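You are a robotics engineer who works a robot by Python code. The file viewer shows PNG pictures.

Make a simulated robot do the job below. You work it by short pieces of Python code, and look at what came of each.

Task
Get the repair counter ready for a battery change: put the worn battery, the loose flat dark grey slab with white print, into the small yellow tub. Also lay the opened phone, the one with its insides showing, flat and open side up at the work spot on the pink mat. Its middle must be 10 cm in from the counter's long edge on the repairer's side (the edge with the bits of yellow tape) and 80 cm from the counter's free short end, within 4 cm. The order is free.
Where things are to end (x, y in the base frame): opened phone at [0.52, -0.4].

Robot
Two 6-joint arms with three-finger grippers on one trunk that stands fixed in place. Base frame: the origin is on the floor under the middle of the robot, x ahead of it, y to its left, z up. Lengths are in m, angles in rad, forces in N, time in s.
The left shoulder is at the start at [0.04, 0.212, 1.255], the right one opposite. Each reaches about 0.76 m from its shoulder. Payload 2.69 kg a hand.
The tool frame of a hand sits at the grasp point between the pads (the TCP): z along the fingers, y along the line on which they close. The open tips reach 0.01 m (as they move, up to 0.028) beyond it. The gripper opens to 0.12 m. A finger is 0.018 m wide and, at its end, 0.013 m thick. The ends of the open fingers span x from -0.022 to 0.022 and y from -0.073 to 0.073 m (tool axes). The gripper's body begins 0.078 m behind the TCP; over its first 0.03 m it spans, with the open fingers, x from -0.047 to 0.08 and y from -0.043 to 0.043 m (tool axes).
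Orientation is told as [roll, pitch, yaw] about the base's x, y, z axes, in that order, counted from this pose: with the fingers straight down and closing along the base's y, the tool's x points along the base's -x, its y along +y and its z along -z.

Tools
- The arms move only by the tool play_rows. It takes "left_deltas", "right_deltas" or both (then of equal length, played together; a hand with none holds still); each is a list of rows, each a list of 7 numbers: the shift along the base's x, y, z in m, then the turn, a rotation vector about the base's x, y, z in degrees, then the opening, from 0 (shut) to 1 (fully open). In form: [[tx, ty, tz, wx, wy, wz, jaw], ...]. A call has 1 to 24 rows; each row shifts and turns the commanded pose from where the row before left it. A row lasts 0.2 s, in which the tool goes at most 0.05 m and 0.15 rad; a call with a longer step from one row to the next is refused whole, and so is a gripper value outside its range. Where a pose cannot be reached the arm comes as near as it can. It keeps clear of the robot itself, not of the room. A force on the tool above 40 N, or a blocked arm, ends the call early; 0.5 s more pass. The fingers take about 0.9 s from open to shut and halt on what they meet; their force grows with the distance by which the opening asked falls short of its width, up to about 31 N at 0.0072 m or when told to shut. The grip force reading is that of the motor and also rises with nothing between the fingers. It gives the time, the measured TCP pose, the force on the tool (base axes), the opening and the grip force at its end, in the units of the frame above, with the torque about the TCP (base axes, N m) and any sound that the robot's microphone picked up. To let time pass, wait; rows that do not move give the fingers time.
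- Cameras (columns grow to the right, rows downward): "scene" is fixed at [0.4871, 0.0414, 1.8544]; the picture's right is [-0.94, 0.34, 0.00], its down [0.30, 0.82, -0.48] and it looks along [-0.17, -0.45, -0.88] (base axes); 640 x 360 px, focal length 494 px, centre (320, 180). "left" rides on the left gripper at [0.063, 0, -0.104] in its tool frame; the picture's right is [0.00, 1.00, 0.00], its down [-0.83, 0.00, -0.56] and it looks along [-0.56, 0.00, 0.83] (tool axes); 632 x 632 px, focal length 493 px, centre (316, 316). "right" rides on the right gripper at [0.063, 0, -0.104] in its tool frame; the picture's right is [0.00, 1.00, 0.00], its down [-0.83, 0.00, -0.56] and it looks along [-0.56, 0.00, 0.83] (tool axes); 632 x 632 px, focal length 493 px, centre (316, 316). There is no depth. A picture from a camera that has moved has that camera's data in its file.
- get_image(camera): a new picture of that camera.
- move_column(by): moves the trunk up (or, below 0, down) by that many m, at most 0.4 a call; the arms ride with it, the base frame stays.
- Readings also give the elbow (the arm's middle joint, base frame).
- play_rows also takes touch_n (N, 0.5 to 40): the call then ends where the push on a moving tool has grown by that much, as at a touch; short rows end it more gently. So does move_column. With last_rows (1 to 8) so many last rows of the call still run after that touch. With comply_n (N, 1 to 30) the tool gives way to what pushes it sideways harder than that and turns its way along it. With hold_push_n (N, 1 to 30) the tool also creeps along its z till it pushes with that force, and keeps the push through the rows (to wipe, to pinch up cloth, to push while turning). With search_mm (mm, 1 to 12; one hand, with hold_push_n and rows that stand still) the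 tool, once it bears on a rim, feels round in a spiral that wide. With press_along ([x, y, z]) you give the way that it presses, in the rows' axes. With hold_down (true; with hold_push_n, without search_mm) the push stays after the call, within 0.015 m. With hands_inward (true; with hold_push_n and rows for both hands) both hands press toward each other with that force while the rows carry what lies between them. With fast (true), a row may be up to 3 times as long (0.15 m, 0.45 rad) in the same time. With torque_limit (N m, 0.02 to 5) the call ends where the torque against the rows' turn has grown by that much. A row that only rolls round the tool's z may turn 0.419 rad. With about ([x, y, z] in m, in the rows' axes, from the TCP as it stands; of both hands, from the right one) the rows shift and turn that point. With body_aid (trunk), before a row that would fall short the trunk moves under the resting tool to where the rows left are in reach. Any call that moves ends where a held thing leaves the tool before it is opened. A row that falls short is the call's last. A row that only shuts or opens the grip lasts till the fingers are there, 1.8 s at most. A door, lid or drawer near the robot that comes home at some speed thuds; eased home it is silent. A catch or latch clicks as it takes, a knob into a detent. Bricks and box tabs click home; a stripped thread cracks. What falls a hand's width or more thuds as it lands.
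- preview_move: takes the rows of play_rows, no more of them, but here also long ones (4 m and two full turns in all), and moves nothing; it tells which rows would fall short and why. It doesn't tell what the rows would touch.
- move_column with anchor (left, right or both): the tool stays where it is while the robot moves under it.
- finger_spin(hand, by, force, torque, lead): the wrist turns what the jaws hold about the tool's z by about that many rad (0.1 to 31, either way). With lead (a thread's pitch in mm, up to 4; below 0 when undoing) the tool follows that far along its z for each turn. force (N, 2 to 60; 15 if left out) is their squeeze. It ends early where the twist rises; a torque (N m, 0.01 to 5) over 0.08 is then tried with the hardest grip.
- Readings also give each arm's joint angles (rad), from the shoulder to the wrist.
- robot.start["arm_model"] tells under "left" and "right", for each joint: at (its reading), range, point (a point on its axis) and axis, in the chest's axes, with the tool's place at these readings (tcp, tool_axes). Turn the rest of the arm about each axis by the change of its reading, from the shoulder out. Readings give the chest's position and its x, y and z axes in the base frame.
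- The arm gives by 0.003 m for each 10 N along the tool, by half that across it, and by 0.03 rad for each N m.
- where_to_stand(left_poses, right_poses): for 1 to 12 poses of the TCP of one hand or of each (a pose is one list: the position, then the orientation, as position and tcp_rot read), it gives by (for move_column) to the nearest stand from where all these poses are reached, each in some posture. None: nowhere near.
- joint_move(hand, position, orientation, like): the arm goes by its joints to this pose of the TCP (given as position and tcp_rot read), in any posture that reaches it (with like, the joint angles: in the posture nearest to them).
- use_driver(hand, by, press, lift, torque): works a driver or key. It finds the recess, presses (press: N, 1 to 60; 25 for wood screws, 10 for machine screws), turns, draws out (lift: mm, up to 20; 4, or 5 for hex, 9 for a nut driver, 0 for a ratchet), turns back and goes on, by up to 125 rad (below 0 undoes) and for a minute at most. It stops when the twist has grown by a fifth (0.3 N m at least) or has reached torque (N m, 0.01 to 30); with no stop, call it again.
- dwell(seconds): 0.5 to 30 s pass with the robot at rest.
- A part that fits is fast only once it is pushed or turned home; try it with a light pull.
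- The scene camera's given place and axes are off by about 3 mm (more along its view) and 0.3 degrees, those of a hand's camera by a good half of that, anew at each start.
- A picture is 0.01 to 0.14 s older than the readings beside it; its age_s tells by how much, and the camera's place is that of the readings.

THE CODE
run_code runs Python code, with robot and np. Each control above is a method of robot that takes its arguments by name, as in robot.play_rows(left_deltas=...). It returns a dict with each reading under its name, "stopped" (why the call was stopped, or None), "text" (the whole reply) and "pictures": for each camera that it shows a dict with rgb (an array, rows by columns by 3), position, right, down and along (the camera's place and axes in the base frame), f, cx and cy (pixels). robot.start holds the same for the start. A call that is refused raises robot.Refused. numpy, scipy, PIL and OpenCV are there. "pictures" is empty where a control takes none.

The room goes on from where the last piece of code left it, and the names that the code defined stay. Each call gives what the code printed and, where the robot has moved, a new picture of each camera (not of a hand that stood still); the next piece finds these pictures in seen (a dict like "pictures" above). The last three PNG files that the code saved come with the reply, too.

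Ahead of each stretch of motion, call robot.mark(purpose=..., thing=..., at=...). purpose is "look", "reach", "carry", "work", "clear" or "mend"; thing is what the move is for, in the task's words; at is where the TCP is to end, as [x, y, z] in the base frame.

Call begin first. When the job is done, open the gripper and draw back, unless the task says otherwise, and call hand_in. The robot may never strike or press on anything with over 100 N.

Request:
begin()

```text
The code runs in /workdir/runs/start0.
time: 0.0
left_position: [0.5518, 0.2113, 0.9897]
left_tcp_rot: [-0.002, 0.0, -0.002]
left_force: [-0.1, 0.2, -0.1]
left_torque: [0.03, -0.01, -0.02]
left_grip_width: 0.1199
left_finger_force: 0.1
left_joint angles: [1.134, 0.0, 0.0, 0.778, 0.0, -1.913, -0.002]
left_elbow: [0.3172, 0.2122, 1.1574]
right_position: [0.2874, -0.3616, 1.0826]
right_tcp_rot: [0.0, -0.001, 0.0]
right_force: [0.0, -0.4, -0.1]
right_torque: [0.01, 0.0, 0.01]
right_grip_width: 0.1201
right_finger_force: 0.1
right_joint angles: [-0.169, 2.11, 0.0, 2.208, 1.918, -1.119, 0.604]
right_elbow: [0.0909, -0.4641, 1.3966]
trunk travel left (down, up): [-0.382, 0.115]
chest position: [0.0002, -0.0001, 1.2546]
chest axes: [[1.0, 0.0, -0.0002], [0.0, 1.0, 0.0001], [0.0002, -0.0001, 1.0]]
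at 0 s; pictures: scene, right, left
```

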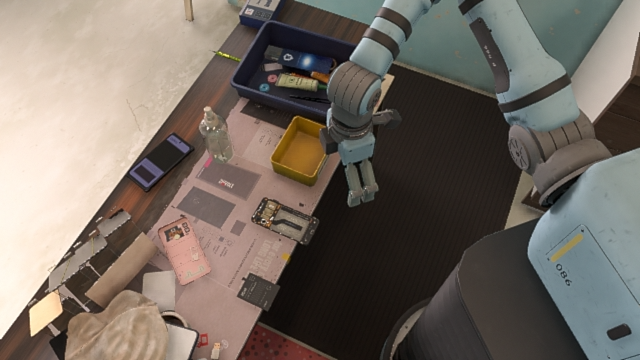

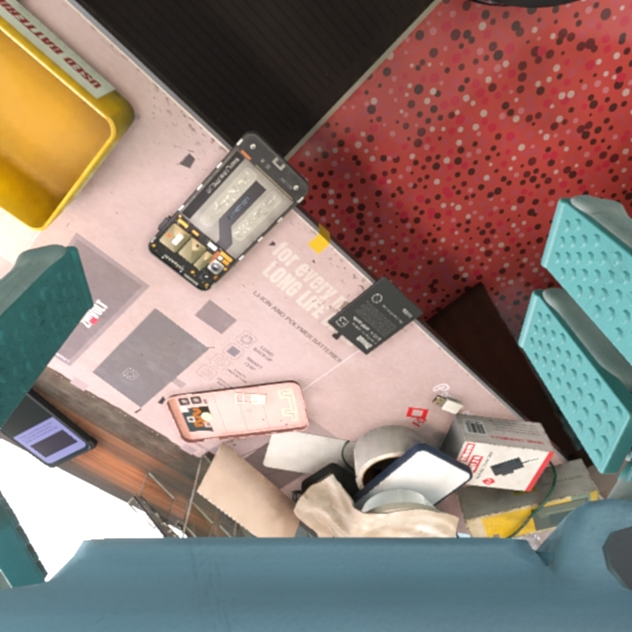

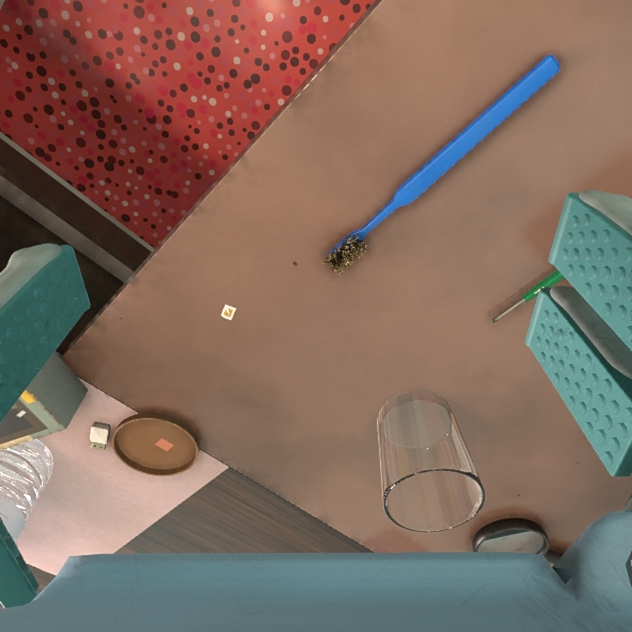

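```python
from PIL import Image
import cv2
S=robot.start
print(S.keys())
for k,p in S['pictures'].items():
    print(k,{a:(np.round(b,4).tolist() if a!='rgb' else b.shape) for a,b in p.items()})
print(S['arm_model'])
def crop(p,x0,y0,x1,y1,s,fn):
    im=Image.fromarray(p['rgb'].astype(np.uint8)).crop((x0,y0,x1,y1)).resize((int((x1-x0)*s),int((y1-y0)*s)),Image.BICUBIC)
    im.save(fn)
P0=S['pictures']
crop(P0['scene'],140,90,380,340,4,'a.png')
crop(P0['right'],130,110,440,380,3.5,'b.png')
```

```text
dict_keys(['stopped', 'text', 'time', 'left_position', 'left_tcp_rot', 'left_force', 'left_torque', 'left_grip_width', 'left_finger_force', 'left_joint angles', 'left_elbow', 'right_position', 'right_tcp_rot', 'right_force', 'right_torque', 'right_grip_width', 'right_finger_force', 'right_joint angles', 'right_elbow', 'trunk travel left (down, up)', 'chest position', 'chest axes', 'pictures', 'arm_model'])
scene {'position': [0.4871, 0.0414, 1.8544], 'right': [-0.9386, 0.3449, 0.0], 'down': [0.3027, 0.8239, -0.4791], 'along': [-0.1652, -0.4497, -0.8778], 'f': 494.5, 'cx': 320.0, 'cy': 180.0, 'age_s': 0.039, 'rgb': (360, 640, 3)}
right {'position': [0.2255, -0.3616, 1.1876], 'right': [-0.0032, 1.0, -0.0001], 'down': [0.8309, 0.0027, 0.5564], 'along': [0.5564, 0.0016, -0.8309], 'f': 493.4, 'cx': 316.0, 'cy': 316.0, 'age_s': 0.043, 'rgb': (632, 632, 3)}
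left {'position': [0.489, 0.2117, 1.0938], 'right': [0.0047, 1.0, 0.0014], 'down': [0.8321, -0.0047, 0.5547], 'along': [0.5547, -0.0015, -0.8321], 'f': 493.4, 'cx': 316.0, 'cy': 316.0, 'age_s': 0.057, 'rgb': (632, 632, 3)}
{'left': {'at': [1.13377, -0.00017, 0.0, 0.77859, -0.0007, -1.91236, -0.00105], 'range': [[-1.15192, 2.96706], [-0.40143, 2.56563], [0.0, 0.0], [0.03491, 2.51327], [-2.86234, 2.86234], [-2.00713, 2.00713], [-3.00197, 3.00197]], 'point': [[0.0398, 0.1475, 0.0001], [0.0398, 0.2122, 0.0001], [0.1194, 0.2122, -0.0371], [0.3171, 0.2121, -0.0988], [0.3984, 0.2121, -0.0993], [0.5514, 0.2121, -0.0449], [0.5514, 0.2121, -0.0999]], 'axis': [[0.0, -1.0, 0.0001], [0.4231, 0.0001, 0.9061], [0.0, 0.0, 0.0], [-0.0002, -1.0, 0.0002], [-0.9422, 0.0001, -0.3351], [0.0, -1.0, -0.0005], [-0.0001, -0.0005, 1.0]], 'slides': [False, False, False, False, False, False, False], 'tcp': [0.5515, 0.2122, -0.2653], 'tool_axes': [[-1.0, 0.001, -0.0001], [0.001, 1.0, 0.0005], [0.0001, 0.0005, -1.0]]}, 'right': {'at': [-0.16965, 2.1094, 0.0, 2.20732, 1.91794, -1.11928, 0.60319], 'range': [[-1.15192, 2.96706], [-0.40143, 2.56563], [0.0, 0.0], [0.03491, 2.51327], [-2.86234, 2.86234], [-2.00713, 2.00713], [-3.00197, 3.00197]], 'point': [[0.0398, -0.1472, 0.0001], [0.0398, -0.2119, 0.0001], [0.0474, -0.2874, 0.0446], [0.0924, -0.4635, 0.1437], [0.1673, -0.4437, 0.1189], [0.2877, -0.3608, 0.048], [0.2877, -0.3608, -0.007]], 'axis': [[0.0, -1.0, 0.0001], [-0.9857, 0.0, 0.1687], [0.0, 0.0, 0.0], [0.1448, 0.5131, 0.846], [0.7412, 0.5102, -0.4362], [0.5671, -0.8237, 0.0003], [0.0003, -0.0001, -1.0]], 'slides': [False, False, False, False, False, False, False], 'tcp': [0.2877, -0.3608, -0.1724], 'tool_axes': [[-1.0, 0.0001, -0.0003], [0.0001, 1.0, -0.0001], [0.0003, -0.0001, -1.0]]}}
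at 0 s; pictures: a.png, b.png
```

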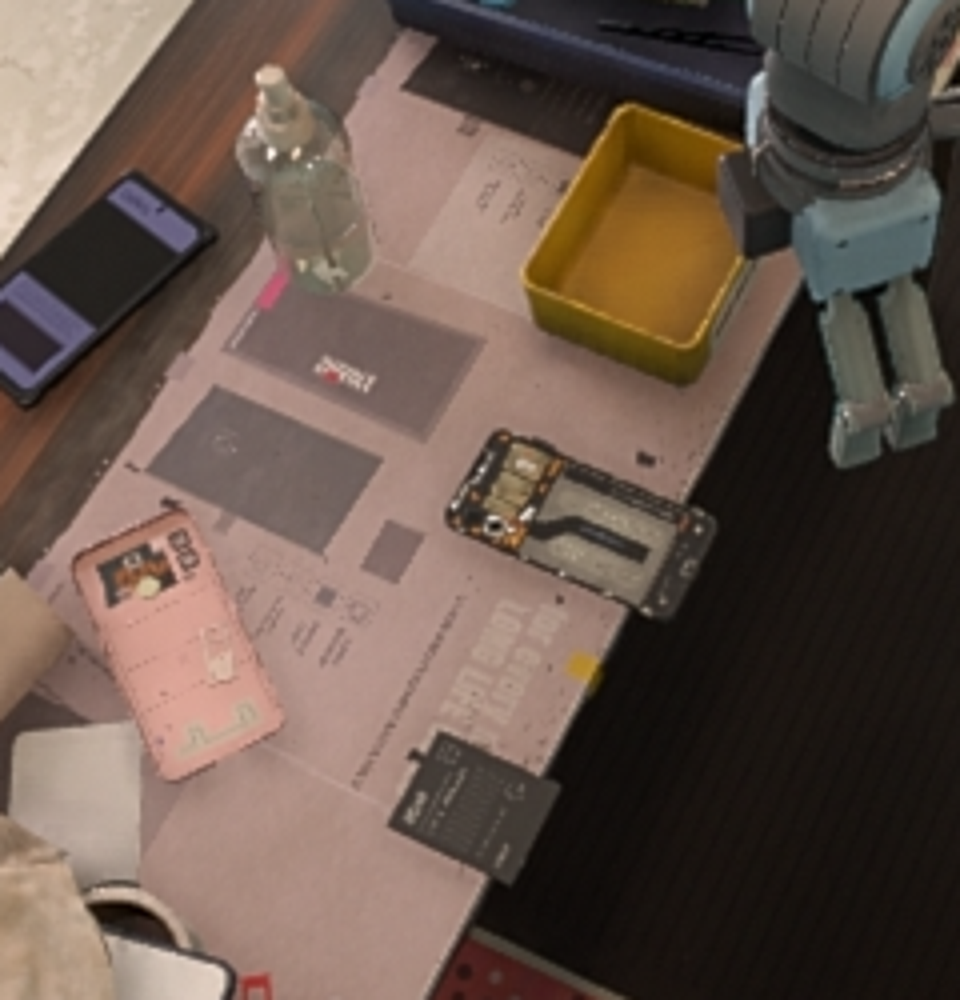

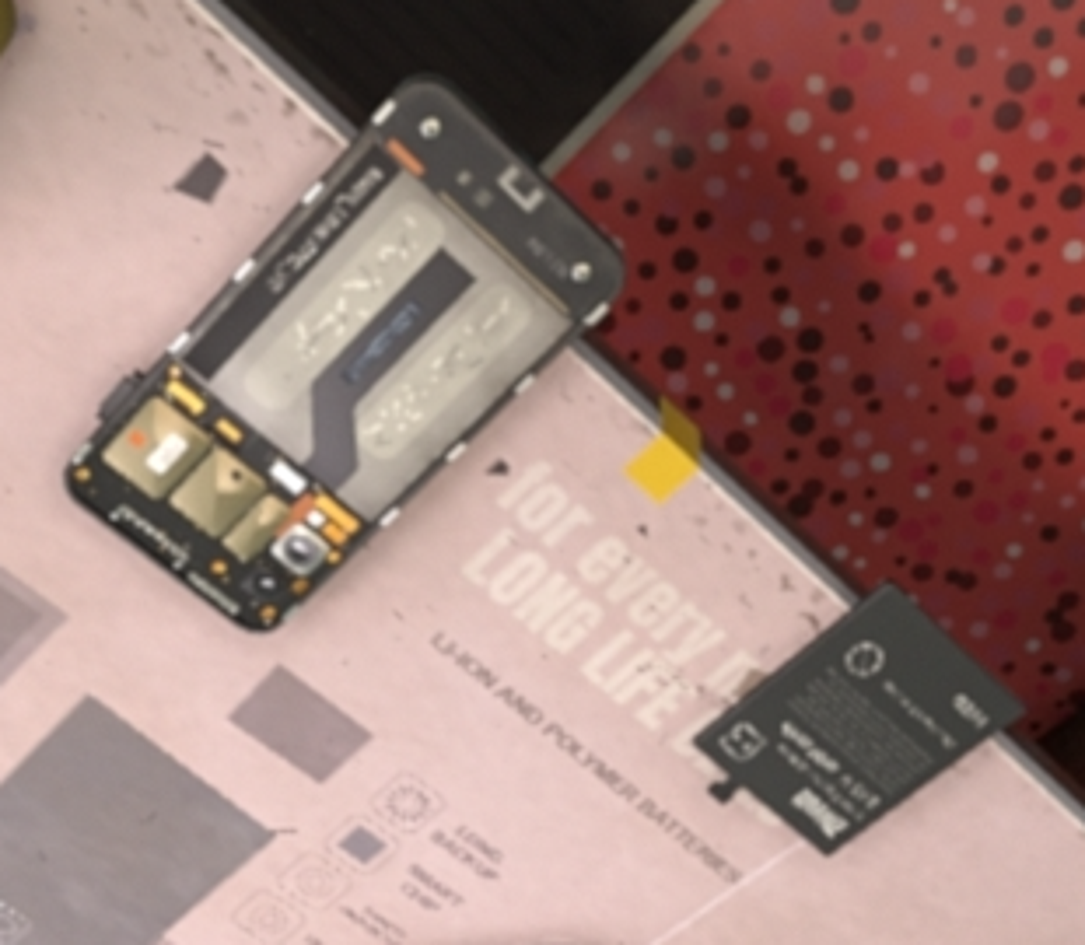

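```python
def ray(p,u,v):
    d=np.array(p['along'])+np.array(p['right'])*(u-p['cx'])/p['f']+np.array(p['down'])*(v-p['cy'])/p['f']
    return np.array(p['position']),d/np.linalg.norm(d)
def tri(*obs):
    A=np.zeros((3,3));b=np.zeros(3);R=[]
    for p,u,v in obs:
        o,d=ray(p,u,v);M=np.eye(3)-np.outer(d,d);A+=M;b+=M@o;R.append((M,o))
    x=np.linalg.solve(A,b)
    return x,[round(float(np.linalg.norm(M@(x-o))),4) for M,o in R]
def onz(p,u,v,z):
    o,d=ray(p,u,v);return o+d*(z-o[2])/d[2]
def proj(p,X):
    d=np.array(X)-np.array(p['position']);z=d@np.array(p['along'])
    return np.array([p['cx']+p['f']*(d@np.array(p['right']))/z,p['cy']+p['f']*(d@np.array(p['down']))/z])
sc=lambda u,v:(P0['scene'],140+u/4,90+v/4)
rc=lambda u,v:(P0['right'],130+u/3.5,110+v/3.5)
pairs={'batA':((438,731),(692,742)),'batB':((560,785),(889,582)),'batC':((512,884),(1025,712)),'batD':((388,825),(828,857)),
'sq1':((388,519),(229,714)),'sq2':((425,539),(281,665)),'sq3':((397,583),(371,738)),'sq4':((360,562),(322,783)),
'mark':((646,458),(203,178)),'tape':((583,667),(660,468)),'cam':((495,526),(299,549)),'bigsq':((383,460),(90,696)),'bigsq2':((323,552),(275,832)),'dot':((560,599),(499,467)),'usb':((690,568),(521,187))}
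for k,(a,b) in pairs.items():
    x,e=tri(sc(*a),rc(*b));print(k,np.round(x,4),e)
crop(P0['scene'],220,0,420,200,5,'a.png')
crop(P0['right'],0,0,200,260,4,'b.png')
crop(P0['right'],150,330,632,560,2.5,'c.png')
```

```text
batA [ 0.5162 -0.3477  0.7636] [0.001, 0.001]
batB [ 0.4609 -0.2935  0.7647] [0.0012, 0.0012]
batC [ 0.503  -0.25    0.7659] [0.0017, 0.0017]
batD [ 0.5576 -0.3047  0.7659] [0.0013, 0.0013]
sq1 [ 0.5071 -0.4846  0.7635] [0.0006, 0.0006]
sq2 [ 0.4902 -0.4664  0.762 ] [0.0019, 0.0019]
sq3 [ 0.5134 -0.4424  0.766 ] [0.0012, 0.0012]
sq4 [ 0.5297 -0.46    0.7678] [0.0007, 0.0007]
mark [ 0.3487 -0.4687  0.7667] [0.0012, 0.0012]
tape [ 0.4271 -0.3571  0.7617] [0.0019, 0.0019]
cam [ 0.4485 -0.4559  0.7697] [0.0012, 0.0012]
bigsq [ 0.4994 -0.5232  0.7656] [0.001, 0.001]
bigsq2 [ 0.5491 -0.4758  0.7659] [0.0003, 0.0003]
dot [ 0.4263 -0.4007  0.7637] [0.0015, 0.0015]
usb [ 0.349  -0.391   0.7695] [0.0021, 0.0021]
at 0 s; pictures: a.png, b.png, c.png
```

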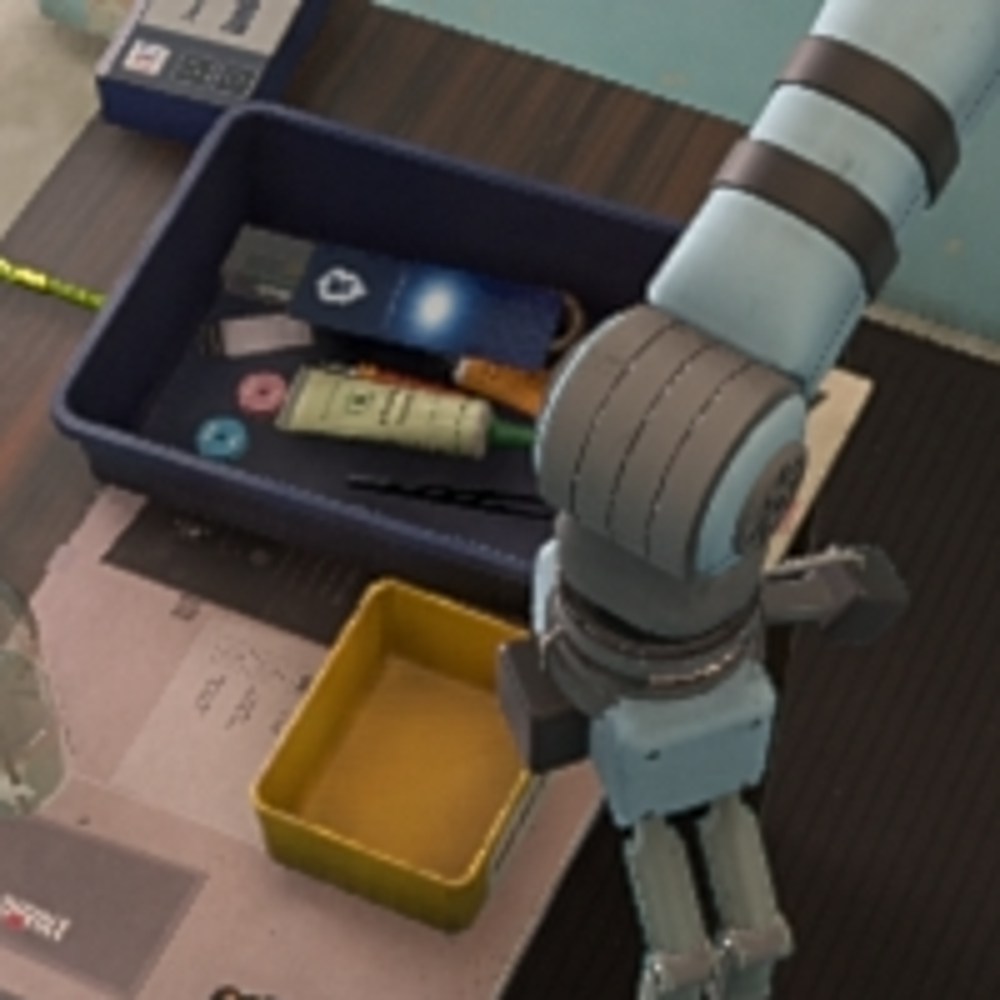

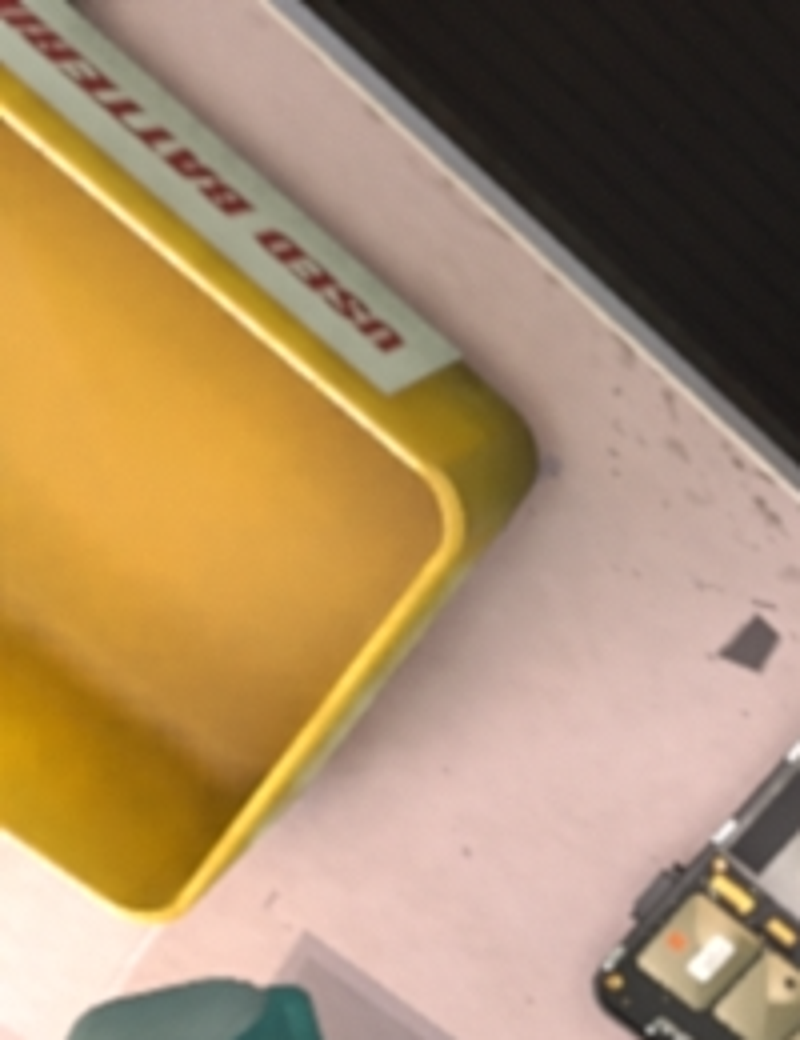

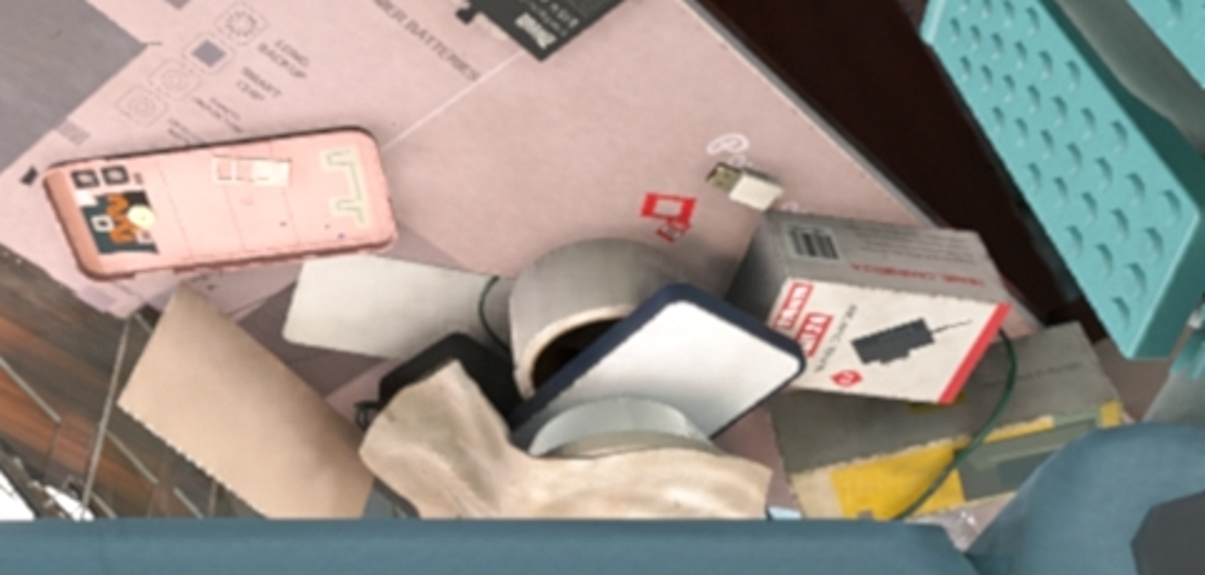

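```python
def topview(p,z,x0,x1,y0,y1,res,fn=None,marks=(),grid=0.05):
    # image: right = +y, down = +x  (view from above)
    xs=np.arange(x0,x1,res);ys=np.arange(y0,y1,res)
    Y,X=np.meshgrid(ys,xs)
    D=np.stack([X,Y,np.full_like(X,z)],-1)-np.array(p['position'])
    zz=D@np.array(p['along'])
    U=p['cx']+p['f']*(D@np.array(p['right']))/zz-0.5;V=p['cy']+p['f']*(D@np.array(p['down']))/zz-0.5
    im=cv2.remap(p['rgb'].astype(np.uint8),U.astype(np.float32),V.astype(np.float32),cv2.INTER_CUBIC)
    im=np.ascontiguousarray(im)
    if grid:
      for gx in np.arange(np.ceil(x0/grid)*grid,x1,grid):
        r=int(round((gx-x0)/res));cv2.line(im,(0,r),(im.shape[1],r),(0,255,255),1);cv2.putText(im,'%.2f'%gx,(2,r-2),0,0.45,(0,255,0),1)
      for gy in np.arange(np.ceil(y0/grid)*grid,y1,grid):
        c=int(round((gy-y0)/res));cv2.line(im,(c,0),(c,im.shape[0]),(0,255,255),1);cv2.putText(im,'%.2f'%gy,(c+2,12),0,0.45,(0,255,0),1)
    for m in marks:
        cv2.circle(im,(int(round((m[1]-y0)/res)),int(round((m[0]-x0)/res))),4,(255,0,0),-1)
    if fn: Image.fromarray(im).save(fn)
    return im
topview(P0['right'],0.764,0.25,0.72,-0.7,-0.15,0.0005,'a.png',[(0.52,-0.4)])
topview(P0['scene'],0.764,0.25,0.72,-0.7,-0.15,0.0005,'b.png',[(0.52,-0.4)])
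topview(P0['scene'],0.764,-0.2,0.9,-1.25,-0.1,0.001,'c.png',[(0.52,-0.4)],0.1);
```

```text
at 0 s; pictures: a.png, b.png, c.png
```

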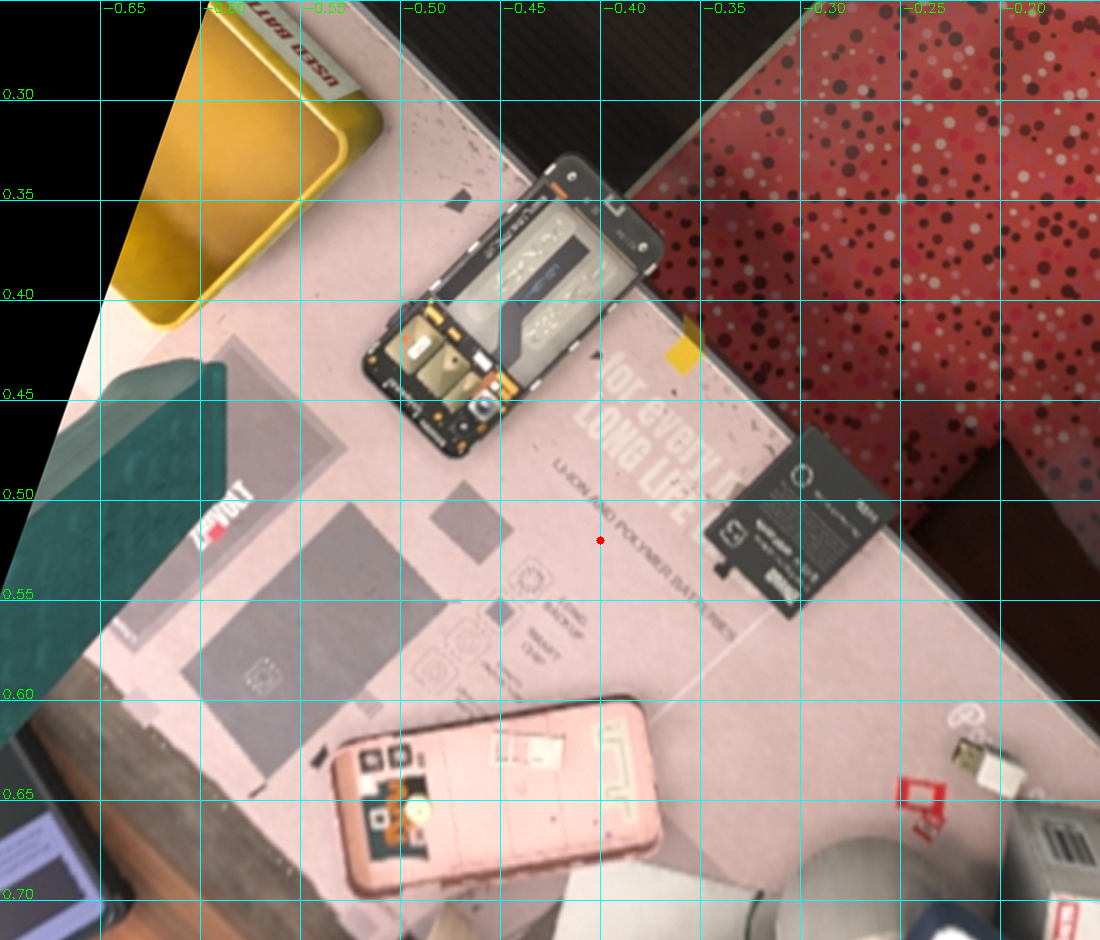

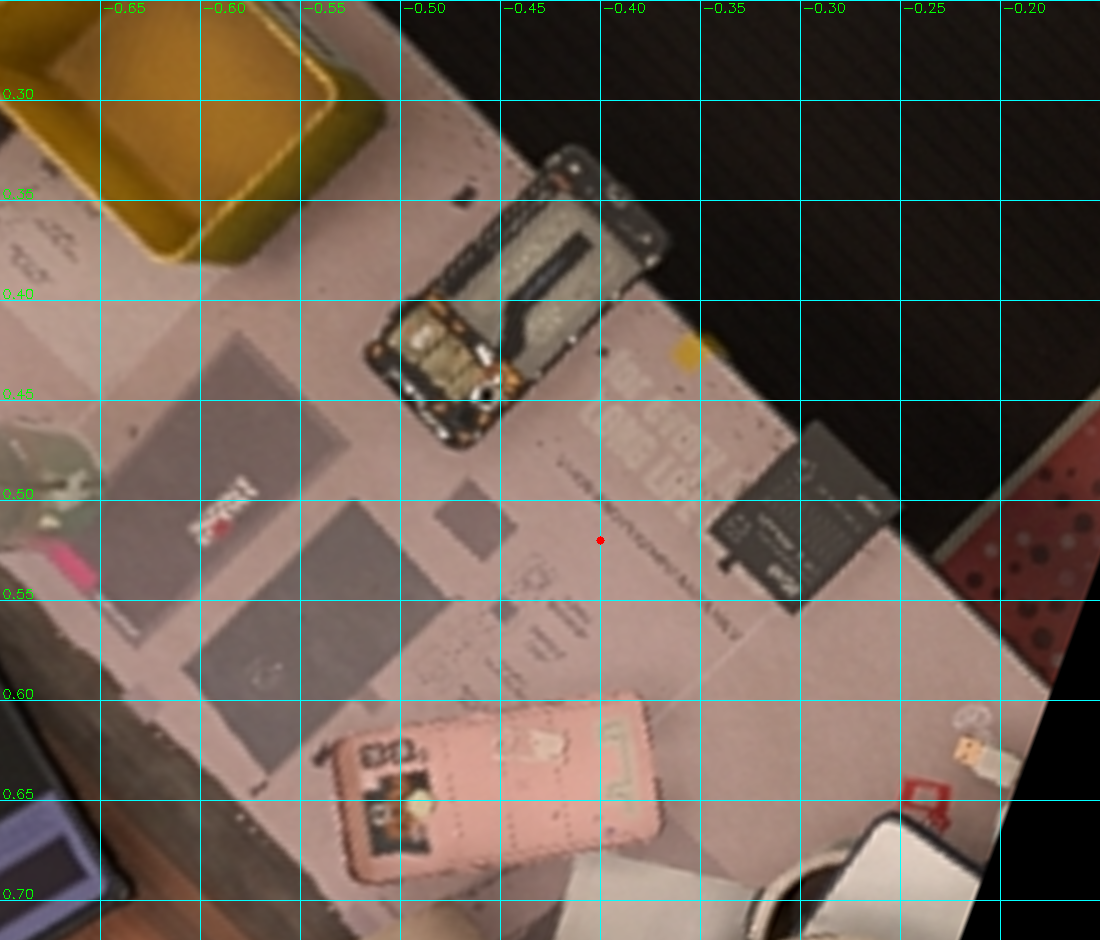

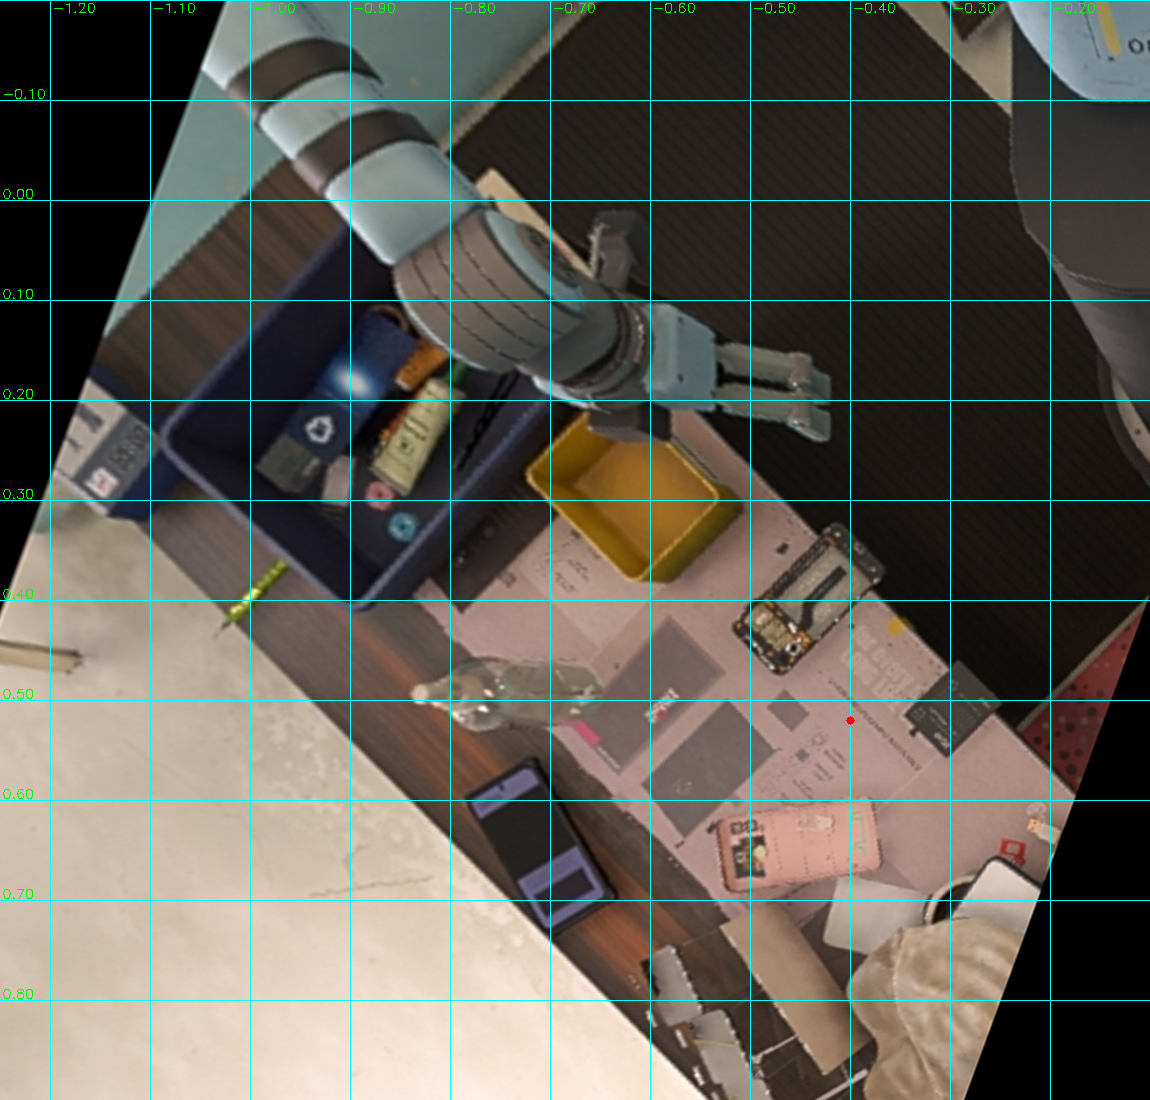

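```python
s2=lambda u,v:(P0['scene'],220+u/5,v/5)
r2=lambda u,v:(P0['right'],u/4,v/4)
c1,e1=tri(s2(463,883),r2(447,515));c2,e2=tri(s2(256,797),r2(152,915))
print(c1,e1,c2,e2)
zr=(c1[2]+c2[2])/2
E=np.array([1,1,0])/2**.5;N=np.array([1,-1,0])/2**.5
en=lambda X:np.round([X@E,X@N,X[2]],4)
for uv in [(463,883),(256,797),(385,579),(525,628),(530,775),(318,680),(360,847),(450,598),(500,830)]:
    X=onz(*s2(*uv),zr);print(uv,np.round(X,4),en(X))
for uv in [(0,110),(200,278),(400,450),(380,630),(250,810),(0,830),(80,885)]:
    X=onz(*r2(*uv),zr);print('r',uv,np.round(X,4),en(X))
topview(P0['scene'],zr,0.15,0.5,-0.8,-0.45,0.0005,'a.png')
topview(P0['right'],zr,0.15,0.5,-0.8,-0.45,0.0005,'b.png')
q=-np.pi/4
poses=[[0.509,-0.299,0.79,0,0,q],[0.509,-0.299,0.89,0,0,q],[0.29,-0.59,0.80,0,0,q],[0.29,-0.59,0.89,0,0,q],[0.403,-0.443,0.79,0,0,q],[0.52,-0.4,0.79,0,0,q],[0.52,-0.4,0.86,0,0,q]]
print(robot.where_to_stand(right_poses=poses)['text'])
```

```text
[ 0.30795804 -0.50123698  0.82912081] [0.0025, 0.0025] [ 0.38505518 -0.57947563  0.82693229] [0.0003, 0.0003]
(463, 883) [ 0.3073 -0.4991  0.828 ] [-0.1357  0.5702  0.828 ]
(256, 797) [ 0.3852 -0.5784  0.828 ] [-0.1367  0.6814  0.828 ]
(385, 579) [ 0.2847 -0.6793  0.828 ] [-0.279   0.6817  0.828 ]
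(525, 628) [ 0.2284 -0.6264  0.828 ] [-0.2815  0.6044  0.828 ]
(530, 775) [ 0.2564 -0.5444  0.828 ] [-0.2037  0.5662  0.828 ]
(318, 680) [ 0.3359 -0.6325  0.828 ] [-0.2098  0.6848  0.828 ]
(360, 847) [ 0.3469 -0.5346  0.828 ] [-0.1328  0.6233  0.828 ]
(450, 598) [ 0.2576 -0.6568  0.828 ] [-0.2823  0.6466  0.828 ]
(500, 830) [ 0.2807 -0.5204  0.828 ] [-0.1695  0.5665  0.828 ]
r (0, 110) [ 0.2481 -0.5608  0.828 ] [-0.2211  0.5719  0.828 ]
r (200, 278) [ 0.2719 -0.5363  0.828 ] [-0.187   0.5715  0.828 ]
r (400, 450) [ 0.2984 -0.5099  0.828 ] [-0.1495  0.5716  0.828 ]
r (380, 630) [ 0.3291 -0.5209  0.828 ] [-0.1356  0.601   0.828 ]
r (250, 810) [ 0.3631 -0.5539  0.828 ] [-0.1349  0.6484  0.828 ]
r (0, 830) [ 0.3672 -0.6028  0.828 ] [-0.1666  0.6859  0.828 ]
r (80, 885) [ 0.3784 -0.5912  0.828 ] [-0.1505  0.6856  0.828 ]
by: None
at 0 s; pictures: scene, a.png, b.png
```

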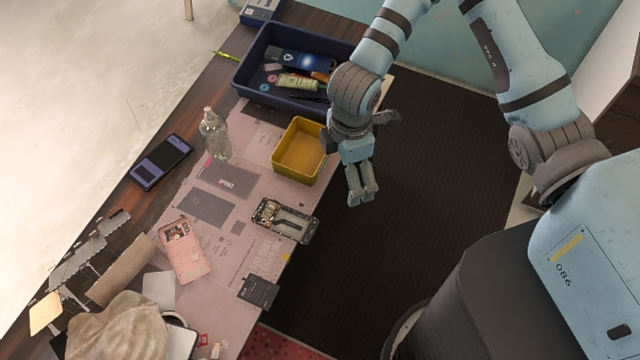

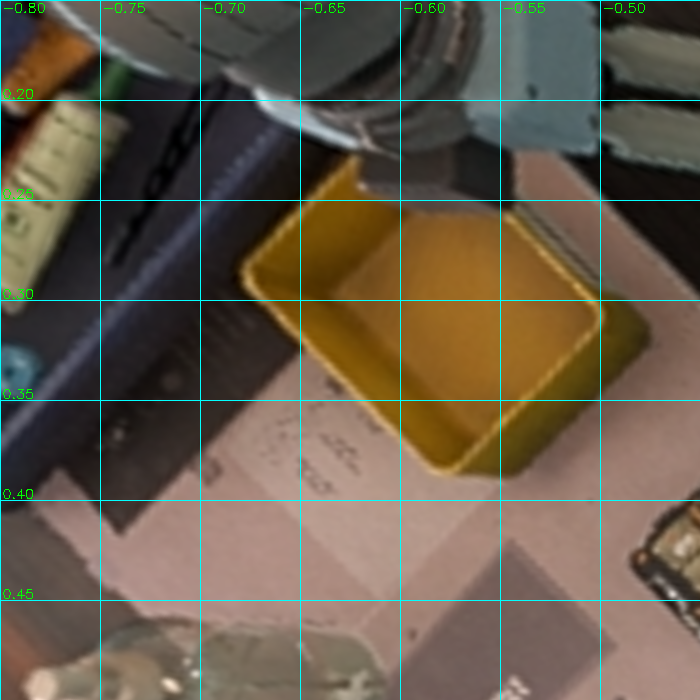

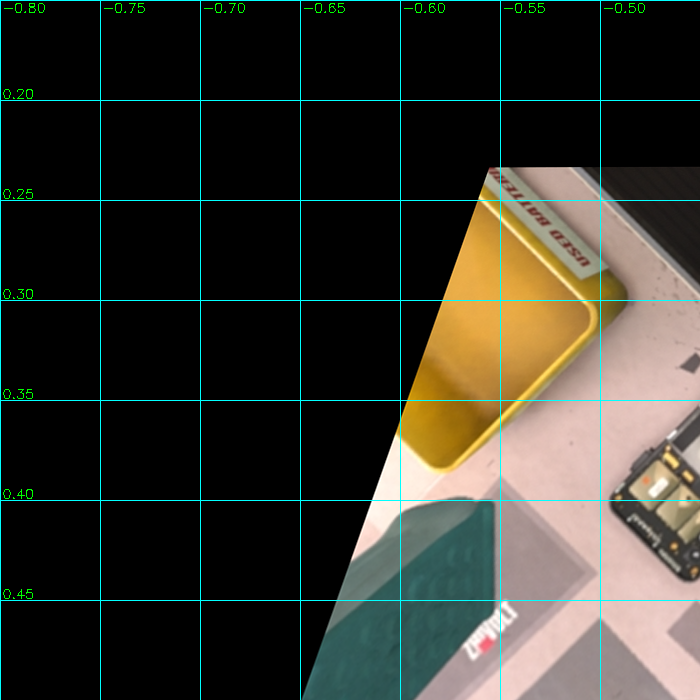

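```python
from scipy.spatial.transform import Rotation as Rot
from scipy.optimize import least_squares
for p in poses:
    print(p[:3],robot.where_to_stand(right_poses=[p])['text'])
AM=S['arm_model']
def fk(qv,hand='right',full=False):
    m=AM[hand];R=np.eye(3);t=np.zeros(3);pts=[]
    for i in range(7):
        a=np.array(m['axis'][i]);p=np.array(m['point'][i])
        pts.append(R@p+t)
        if np.linalg.norm(a)<.5: continue
        Ri=Rot.from_rotvec(a/np.linalg.norm(a)*(qv[i]-m['at'][i])).as_matrix()
        t=t+R@(p-Ri@p);R=R@Ri
    T=R@np.array(m['tcp'])+t;A=R@np.array(m['tool_axes']).T
    return (T,A,pts) if full else (T,A)
R0=np.diag([-1.,1,-1])
def toolR(rpy): return Rot.from_euler('xyz',rpy).as_matrix()@R0
idx=[0,1,3,4,5,6]
def ik(pos,Rm,cz,q0,hand='right'):
    rg=np.array(AM[hand]['range'])[idx]
    def f(x):
        qv=np.zeros(7);qv[idx]=x;T,A=fk(qv,hand)
        return np.r_[T+[0,0,cz]-pos,0.3*Rot.from_matrix(A@Rm.T).as_rotvec()]
    r=least_squares(f,np.clip(np.array(q0)[idx],rg[:,0]+1e-4,rg[:,1]-1e-4),bounds=(rg[:,0],rg[:,1]))
    qv=np.zeros(7);qv[idx]=r.x
    return qv,np.linalg.norm(r.fun)
q0=np.array(S['right_joint angles'])
for dz in [0,-0.05,-0.1,-0.15,-0.2]:
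    print('dz',dz)
    for p in poses:
        qv,e=ik(np.array(p[:3]),toolR(p[3:]),1.2546+dz,q0)
        print('  ',p[:3],np.round(qv,2),round(e,4),np.round(fk(qv,full=True)[2][3]+[0,0,1.2546+dz],2))
```

```text
[0.509, -0.299, 0.79] by: -0.1
[0.509, -0.299, 0.89] by: 0.0
[0.29, -0.59, 0.8] by: -0.2
[0.29, -0.59, 0.89] by: -0.1
[0.403, -0.443, 0.79] by: -0.2
[0.52, -0.4, 0.79] by: None
[0.52, -0.4, 0.86] by: None
dz 0
   [0.509, -0.299, 0.79] [-1.15  2.57  0.    1.66  2.86 -0.18  0.51] 0.1624 [ 0.28 -0.37  1.33]
   [0.509, -0.299, 0.89] [-1.1   2.57  0.    1.59  2.86 -0.31  0.51] 0.1183 [ 0.27 -0.37  1.34]
   [0.29, -0.59, 0.8] [ 0.25  0.92  0.    0.82  0.91 -1.35  0.2 ] 0.0 [ 0.11 -0.44  1.09]
   [0.29, -0.59, 0.89] [ 0.09  1.16  0.    1.16  1.15 -1.5   0.41] 0.0 [ 0.08 -0.48  1.14]
   [0.403, -0.443, 0.79] [ 0.47  0.54  0.    0.99  0.48 -1.53  0.5 ] 0.0 [ 0.18 -0.36  1.04]
   [0.52, -0.4, 0.79] [-1.15  2.57  0.    1.51  2.64 -0.31  0.71] 0.1524 [ 0.28 -0.37  1.33]
   [0.52, -0.4, 0.86] [-1.15  2.57  0.    1.39  2.81 -0.44  0.53] 0.1022 [ 0.28 -0.37  1.33]
dz -0.05
   [0.509, -0.299, 0.79] [-1.15  2.57  0.    1.62  2.86 -0.22  0.51] 0.1345 [ 0.28 -0.37  1.28]
   [0.509, -0.299, 0.89] [-1.01  2.57  0.    1.57  2.86 -0.43  0.52] 0.1085 [ 0.26 -0.37  1.31]
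   [0.29, -0.59, 0.8] [ 0.15  1.05  0.    1.05  1.04 -1.45  0.33] 0.0 [ 0.09 -0.47  1.06]
   [0.29, -0.59, 0.89] [ 0.03  1.31  0.    1.26  1.31 -1.52  0.49] 0.0 [ 0.07 -0.49  1.13]
   [0.403, -0.443, 0.79] [-1.15  2.38  0.    1.55  2.38 -0.37  0.78] 0.0577 [ 0.25 -0.41  1.27]
   [0.52, -0.4, 0.79] [-1.15  2.57  0.    1.43  2.76 -0.4   0.58] 0.1154 [ 0.28 -0.37  1.28]
   [0.52, -0.4, 0.86] [-1.15  2.57  0.    1.29  2.86 -0.56  0.47] 0.0758 [ 0.28 -0.37  1.28]
dz -0.1
   [0.509, -0.299, 0.79] [-1.1   2.57  0.    1.59  2.86 -0.31  0.51] 0.1183 [ 0.27 -0.37  1.24]
   [0.509, -0.299, 0.89] [-0.9   2.57  0.    1.57  2.83 -0.54  0.56] 0.1033 [ 0.25 -0.37  1.29]
   [0.29, -0.59, 0.8] [ 0.08  1.18  0.    1.19  1.18 -1.5   0.43] 0.0 [ 0.08 -0.48  1.05]
   [0.29, -0.59, 0.89] [-0.3   1.66  0.    1.32  1.73 -1.3   0.53] 0.0 [ 0.07 -0.5   1.17]
   [0.403, -0.443, 0.79] [-1.15  2.43  0.    1.45  2.57 -0.49  0.63] 0.0181 [ 0.25 -0.4   1.22]
   [0.52, -0.4, 0.79] [-1.15  2.57  0.    1.33  2.86 -0.51  0.48] 0.0849 [ 0.28 -0.37  1.23]
   [0.52, -0.4, 0.86] [-1.1   2.57  0.    1.23  2.86 -0.69  0.46] 0.0636 [ 0.27 -0.37  1.24]
dz -0.15
   [0.509, -0.299, 0.79] [-1.01  2.57  0.    1.57  2.86 -0.43  0.52] 0.1085 [ 0.26 -0.37  1.21]
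   [0.509, -0.299, 0.89] [-0.78  2.57  0.    1.58  2.79 -0.65  0.62] 0.1017 [ 0.23 -0.37  1.26]
   [0.29, -0.59, 0.8] [ 0.02  1.34  0.    1.28  1.34 -1.52  0.5 ] 0.0 [ 0.07 -0.5   1.04]
   [0.29, -0.59, 0.89] [ 0.02  1.57  0.    1.32  1.57 -1.6   0.54] 0.0017 [ 0.07 -0.51  1.11]
   [0.403, -0.443, 0.79] [-1.06  2.43  0.    1.42  2.57 -0.63  0.62] 0.0 [ 0.25 -0.4   1.19]
   [0.52, -0.4, 0.79] [-1.14  2.57  0.    1.24  2.86 -0.63  0.46] 0.0673 [ 0.27 -0.37  1.18]
   [0.52, -0.4, 0.86] [-1.02  2.57  0.    1.18  2.86 -0.82  0.46] 0.0582 [ 0.26 -0.37  1.21]
dz -0.2
   [0.509, -0.299, 0.79] [-0.9   2.57  0.    1.57  2.83 -0.54  0.56] 0.1033 [ 0.25 -0.37  1.19]
   [0.509, -0.299, 0.89] [-0.68  2.57  0.    1.57  2.77 -0.76  0.65] 0.1034 [ 0.22 -0.37  1.23]
   [0.29, -0.59, 0.8] [-0.14  1.57  0.    1.33  1.6  -1.44  0.54] 0.0 [ 0.07 -0.51  1.05]
   [0.29, -0.59, 0.89] [ 0.02  1.7   0.    1.31  1.69 -1.62  0.53] 0.0 [ 0.07 -0.5   1.09]
   [0.403, -0.443, 0.79] [-0.89  2.4   0.    1.47  2.48 -0.75  0.69] 0.0 [ 0.23 -0.41  1.17]
   [0.52, -0.4, 0.79] [-1.05  2.57  0.    1.2   2.86 -0.77  0.46] 0.0597 [ 0.27 -0.37  1.15]
   [0.52, -0.4, 0.86] [-0.93  2.57  0.    1.14  2.86 -0.95  0.46] 0.0578 [ 0.25 -0.37  1.18]
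at 0 s; pictures: scene
```

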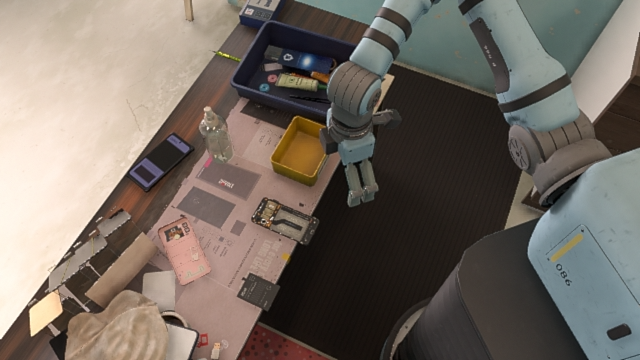

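```python
qd=np.array([0.7,0.4,0,0.8,0.4,-1.5,0.5])
for dz in [0,-0.05,-0.1,-0.15,-0.2,-0.25]:
    print('dz',dz)
    for p in poses:
        qv,e=ik(np.array(p[:3]),toolR(p[3:]),1.2546+dz,qd)
        print('  ',p[:3],np.round(qv,2),round(e,4),np.round(fk(qv,full=True)[2][3]+[0,0,1.2546+dz],2))
for p in [[0.515,-0.402,0.79,0,0,q],[0.51,-0.39,0.79,0,0,q],[0.505,-0.385,0.79,0,0,q],[0.50,-0.38,0.79,0,0,q],[0.49,-0.37,0.79,0,0,q]]:
    print(p[:3],robot.where_to_stand(right_poses=[p])['text'])
cur=np.array(S['right_position'])
r=robot.preview_move(right_deltas=[list(np.array([0.5,-0.29,0.89])-cur)+[0,0,-45,0.65],[0.009,-0.009,-0.1,0,0,0,0.65]]);print(r['text'])
```

```text
dz 0
   [0.509, -0.299, 0.79] [ 1.    0.16  0.    0.21  0.1  -1.21  0.61] 0.001 [ 0.3  -0.26  1.12]
   [0.509, -0.299, 0.89] [ 0.84  0.19  0.    0.96  0.13 -1.8   0.67] 0.0 [ 0.27 -0.27  1.08]
   [0.29, -0.59, 0.8] [ 0.25  0.92  0.    0.82  0.91 -1.35  0.2 ] 0.0 [ 0.11 -0.44  1.09]
   [0.29, -0.59, 0.89] [ 0.09  1.16  0.    1.16  1.15 -1.5   0.41] 0.0 [ 0.08 -0.48  1.14]
   [0.403, -0.443, 0.79] [ 0.47  0.54  0.    0.99  0.48 -1.53  0.5 ] 0.0 [ 0.18 -0.36  1.04]
   [0.52, -0.4, 0.79] [ 0.99  0.34  0.    0.21  0.19 -1.18  0.44] 0.0299 [ 0.29 -0.31  1.13]
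   [0.52, -0.4, 0.86] [ 1.12  0.35  0.    0.21  0.15 -1.34  0.43] 0.0078 [ 0.3  -0.31  1.16]
dz -0.05
   [0.509, -0.299, 0.79] [ 0.83  0.18  0.    0.76  0.12 -1.6   0.65] 0.0 [ 0.27 -0.26  1.03]
   [0.509, -0.299, 0.89] [ 0.88  0.2   0.    1.07  0.14 -1.96  0.68] 0.0 [ 0.28 -0.27  1.04]
   [0.29, -0.59, 0.8] [ 0.15  1.05  0.    1.05  1.04 -1.45  0.33] 0.0 [ 0.09 -0.47  1.06]
   [0.29, -0.59, 0.89] [ 0.03  1.31  0.    1.26  1.31 -1.52  0.49] 0.0 [ 0.07 -0.49  1.13]
   [0.403, -0.443, 0.79] [ 0.46  0.6   0.    1.19  0.54 -1.71  0.57] 0.0 [ 0.17 -0.38  1.  ]
   [0.52, -0.4, 0.79] [ 1.08  0.35  0.    0.21  0.17 -1.3   0.43] 0.0134 [ 0.3  -0.31  1.1 ]
   [0.52, -0.4, 0.86] [ 1.09  0.37  0.    0.47  0.17 -1.59  0.46] 0.0 [ 0.3  -0.32  1.1 ]
dz -0.1
   [0.509, -0.299, 0.79] [ 0.84  0.19  0.    0.96  0.13 -1.8   0.67] 0.0 [ 0.27 -0.27  0.98]
   [0.509, -0.299, 0.89] [ 1.02  0.2   0.    0.97  0.12 -2.01  0.66] 0.0174 [ 0.3  -0.27  1.03]
   [0.29, -0.59, 0.8] [ 0.08  1.18  0.    1.19  1.18 -1.5   0.43] 0.0 [ 0.08 -0.48  1.05]
   [0.29, -0.59, 0.89] [-0.05  1.49  0.    1.32  1.5  -1.5   0.53] 0.0 [ 0.07 -0.5   1.13]
   [0.403, -0.443, 0.79] [ 0.49  0.66  0.    1.33  0.6  -1.86  0.63] 0.0 [ 0.17 -0.39  0.96]
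   [0.52, -0.4, 0.79] [ 1.18  0.36  0.    0.21  0.14 -1.41  0.43] 0.0005 [ 0.3  -0.32  1.08]
   [0.52, -0.4, 0.86] [ 1.09  0.39  0.    0.67  0.18 -1.79  0.48] 0.0 [ 0.29 -0.32  1.05]
dz -0.15
   [0.509, -0.299, 0.79] [ 0.88  0.2   0.    1.07  0.14 -1.96  0.68] 0.0 [ 0.28 -0.27  0.94]
   [0.509, -0.299, 0.89] [ 1.23  0.2   0.    0.74  0.07 -2.01  0.63] 0.0343 [ 0.32 -0.27  1.03]
   [0.29, -0.59, 0.8] [ 0.02  1.34  0.    1.28  1.34 -1.52  0.5 ] 0.0 [ 0.07 -0.5   1.04]
   [0.29, -0.59, 0.89] [ 0.02  1.57  0.    1.32  1.57 -1.6   0.54] 0.0017 [ 0.07 -0.51  1.11]
   [0.403, -0.443, 0.79] [ 0.55  0.71  0.    1.42  0.66 -2.01  0.68] 0.0001 [ 0.18 -0.4   0.93]
   [0.52, -0.4, 0.79] [ 1.08  0.38  0.    0.61  0.18 -1.72  0.47] 0.0 [ 0.29 -0.32  1.  ]
   [0.52, -0.4, 0.86] [ 1.16  0.4   0.    0.74  0.16 -1.93  0.48] 0.0 [ 0.3  -0.32  1.02]
dz -0.2
   [0.509, -0.299, 0.79] [ 1.02  0.2   0.    0.97  0.12 -2.01  0.66] 0.0174 [ 0.3  -0.27  0.93]
   [0.509, -0.299, 0.89] [ 1.45  0.19  0.    0.49  0.02 -2.01  0.61] 0.0405 [ 0.33 -0.27  1.05]
   [0.29, -0.59, 0.8] [-0.14  1.57  0.    1.33  1.6  -1.44  0.54] 0.0 [ 0.07 -0.51  1.05]
   [0.29, -0.59, 0.89] [ 0.42  1.44  0.    1.31  1.33 -1.94  0.51] 0.0 [ 0.08 -0.5   1.03]
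   [0.403, -0.443, 0.79] [ 0.53  0.83  0.    1.53  0.83 -2.01  0.76] 0.0272 [ 0.16 -0.43  0.9 ]
   [0.52, -0.4, 0.79] [ 1.13  0.39  0.    0.72  0.17 -1.88  0.48] 0.0 [ 0.3  -0.32  0.96]
   [0.52, -0.4, 0.86] [ 1.28  0.39  0.    0.7   0.12 -2.01  0.46] 0.0022 [ 0.31 -0.32  1.  ]
dz -0.25
   [0.509, -0.299, 0.79] [ 1.23  0.2   0.    0.74  0.07 -2.01  0.63] 0.0343 [ 0.32 -0.27  0.93]
   [0.509, -0.299, 0.89] [ 1.65  0.18  0.    0.29 -0.02 -2.01  0.6 ] 0.0373 [ 0.33 -0.26  1.06]
   [0.29, -0.59, 0.8] [ 0.06  1.57  0.    1.32  1.56 -1.63  0.54] 0.0014 [ 0.07 -0.51  1.01]
   [0.29, -0.59, 0.89] [ 1.92  0.95  0.    0.03 -0.29 -1.91 -0.21] 0.055 [ 0.19 -0.45  1.09]
   [0.403, -0.443, 0.79] [ 0.51  0.98  0.    1.66  1.05 -2.01  0.88] 0.048 [ 0.14 -0.46  0.88]
   [0.52, -0.4, 0.79] [ 1.22  0.4   0.    0.75  0.15 -1.99  0.47] 0.0 [ 0.3  -0.33  0.94]
   [0.52, -0.4, 0.86] [ 1.48  0.38  0.    0.51  0.04 -2.01  0.42] 0.0062 [ 0.31 -0.32  1.01]
[0.515, -0.402, 0.79] by: None
[0.51, -0.39, 0.79] by: -0.2
[0.505, -0.385, 0.79] by: -0.2
[0.5, -0.38, 0.79] by: None
[0.49, -0.37, 0.79] by: -0.1
right hand would fall short: row 1, 2 (row 1: joint 2 at its end (1 is at the shoulder); short by 0.192 m and 0.506 rad; another posture of the arm reaches the last pose; with body_aid the robot looks for a place from which the rows are in reach)
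at 0 s; pictures: scene
```

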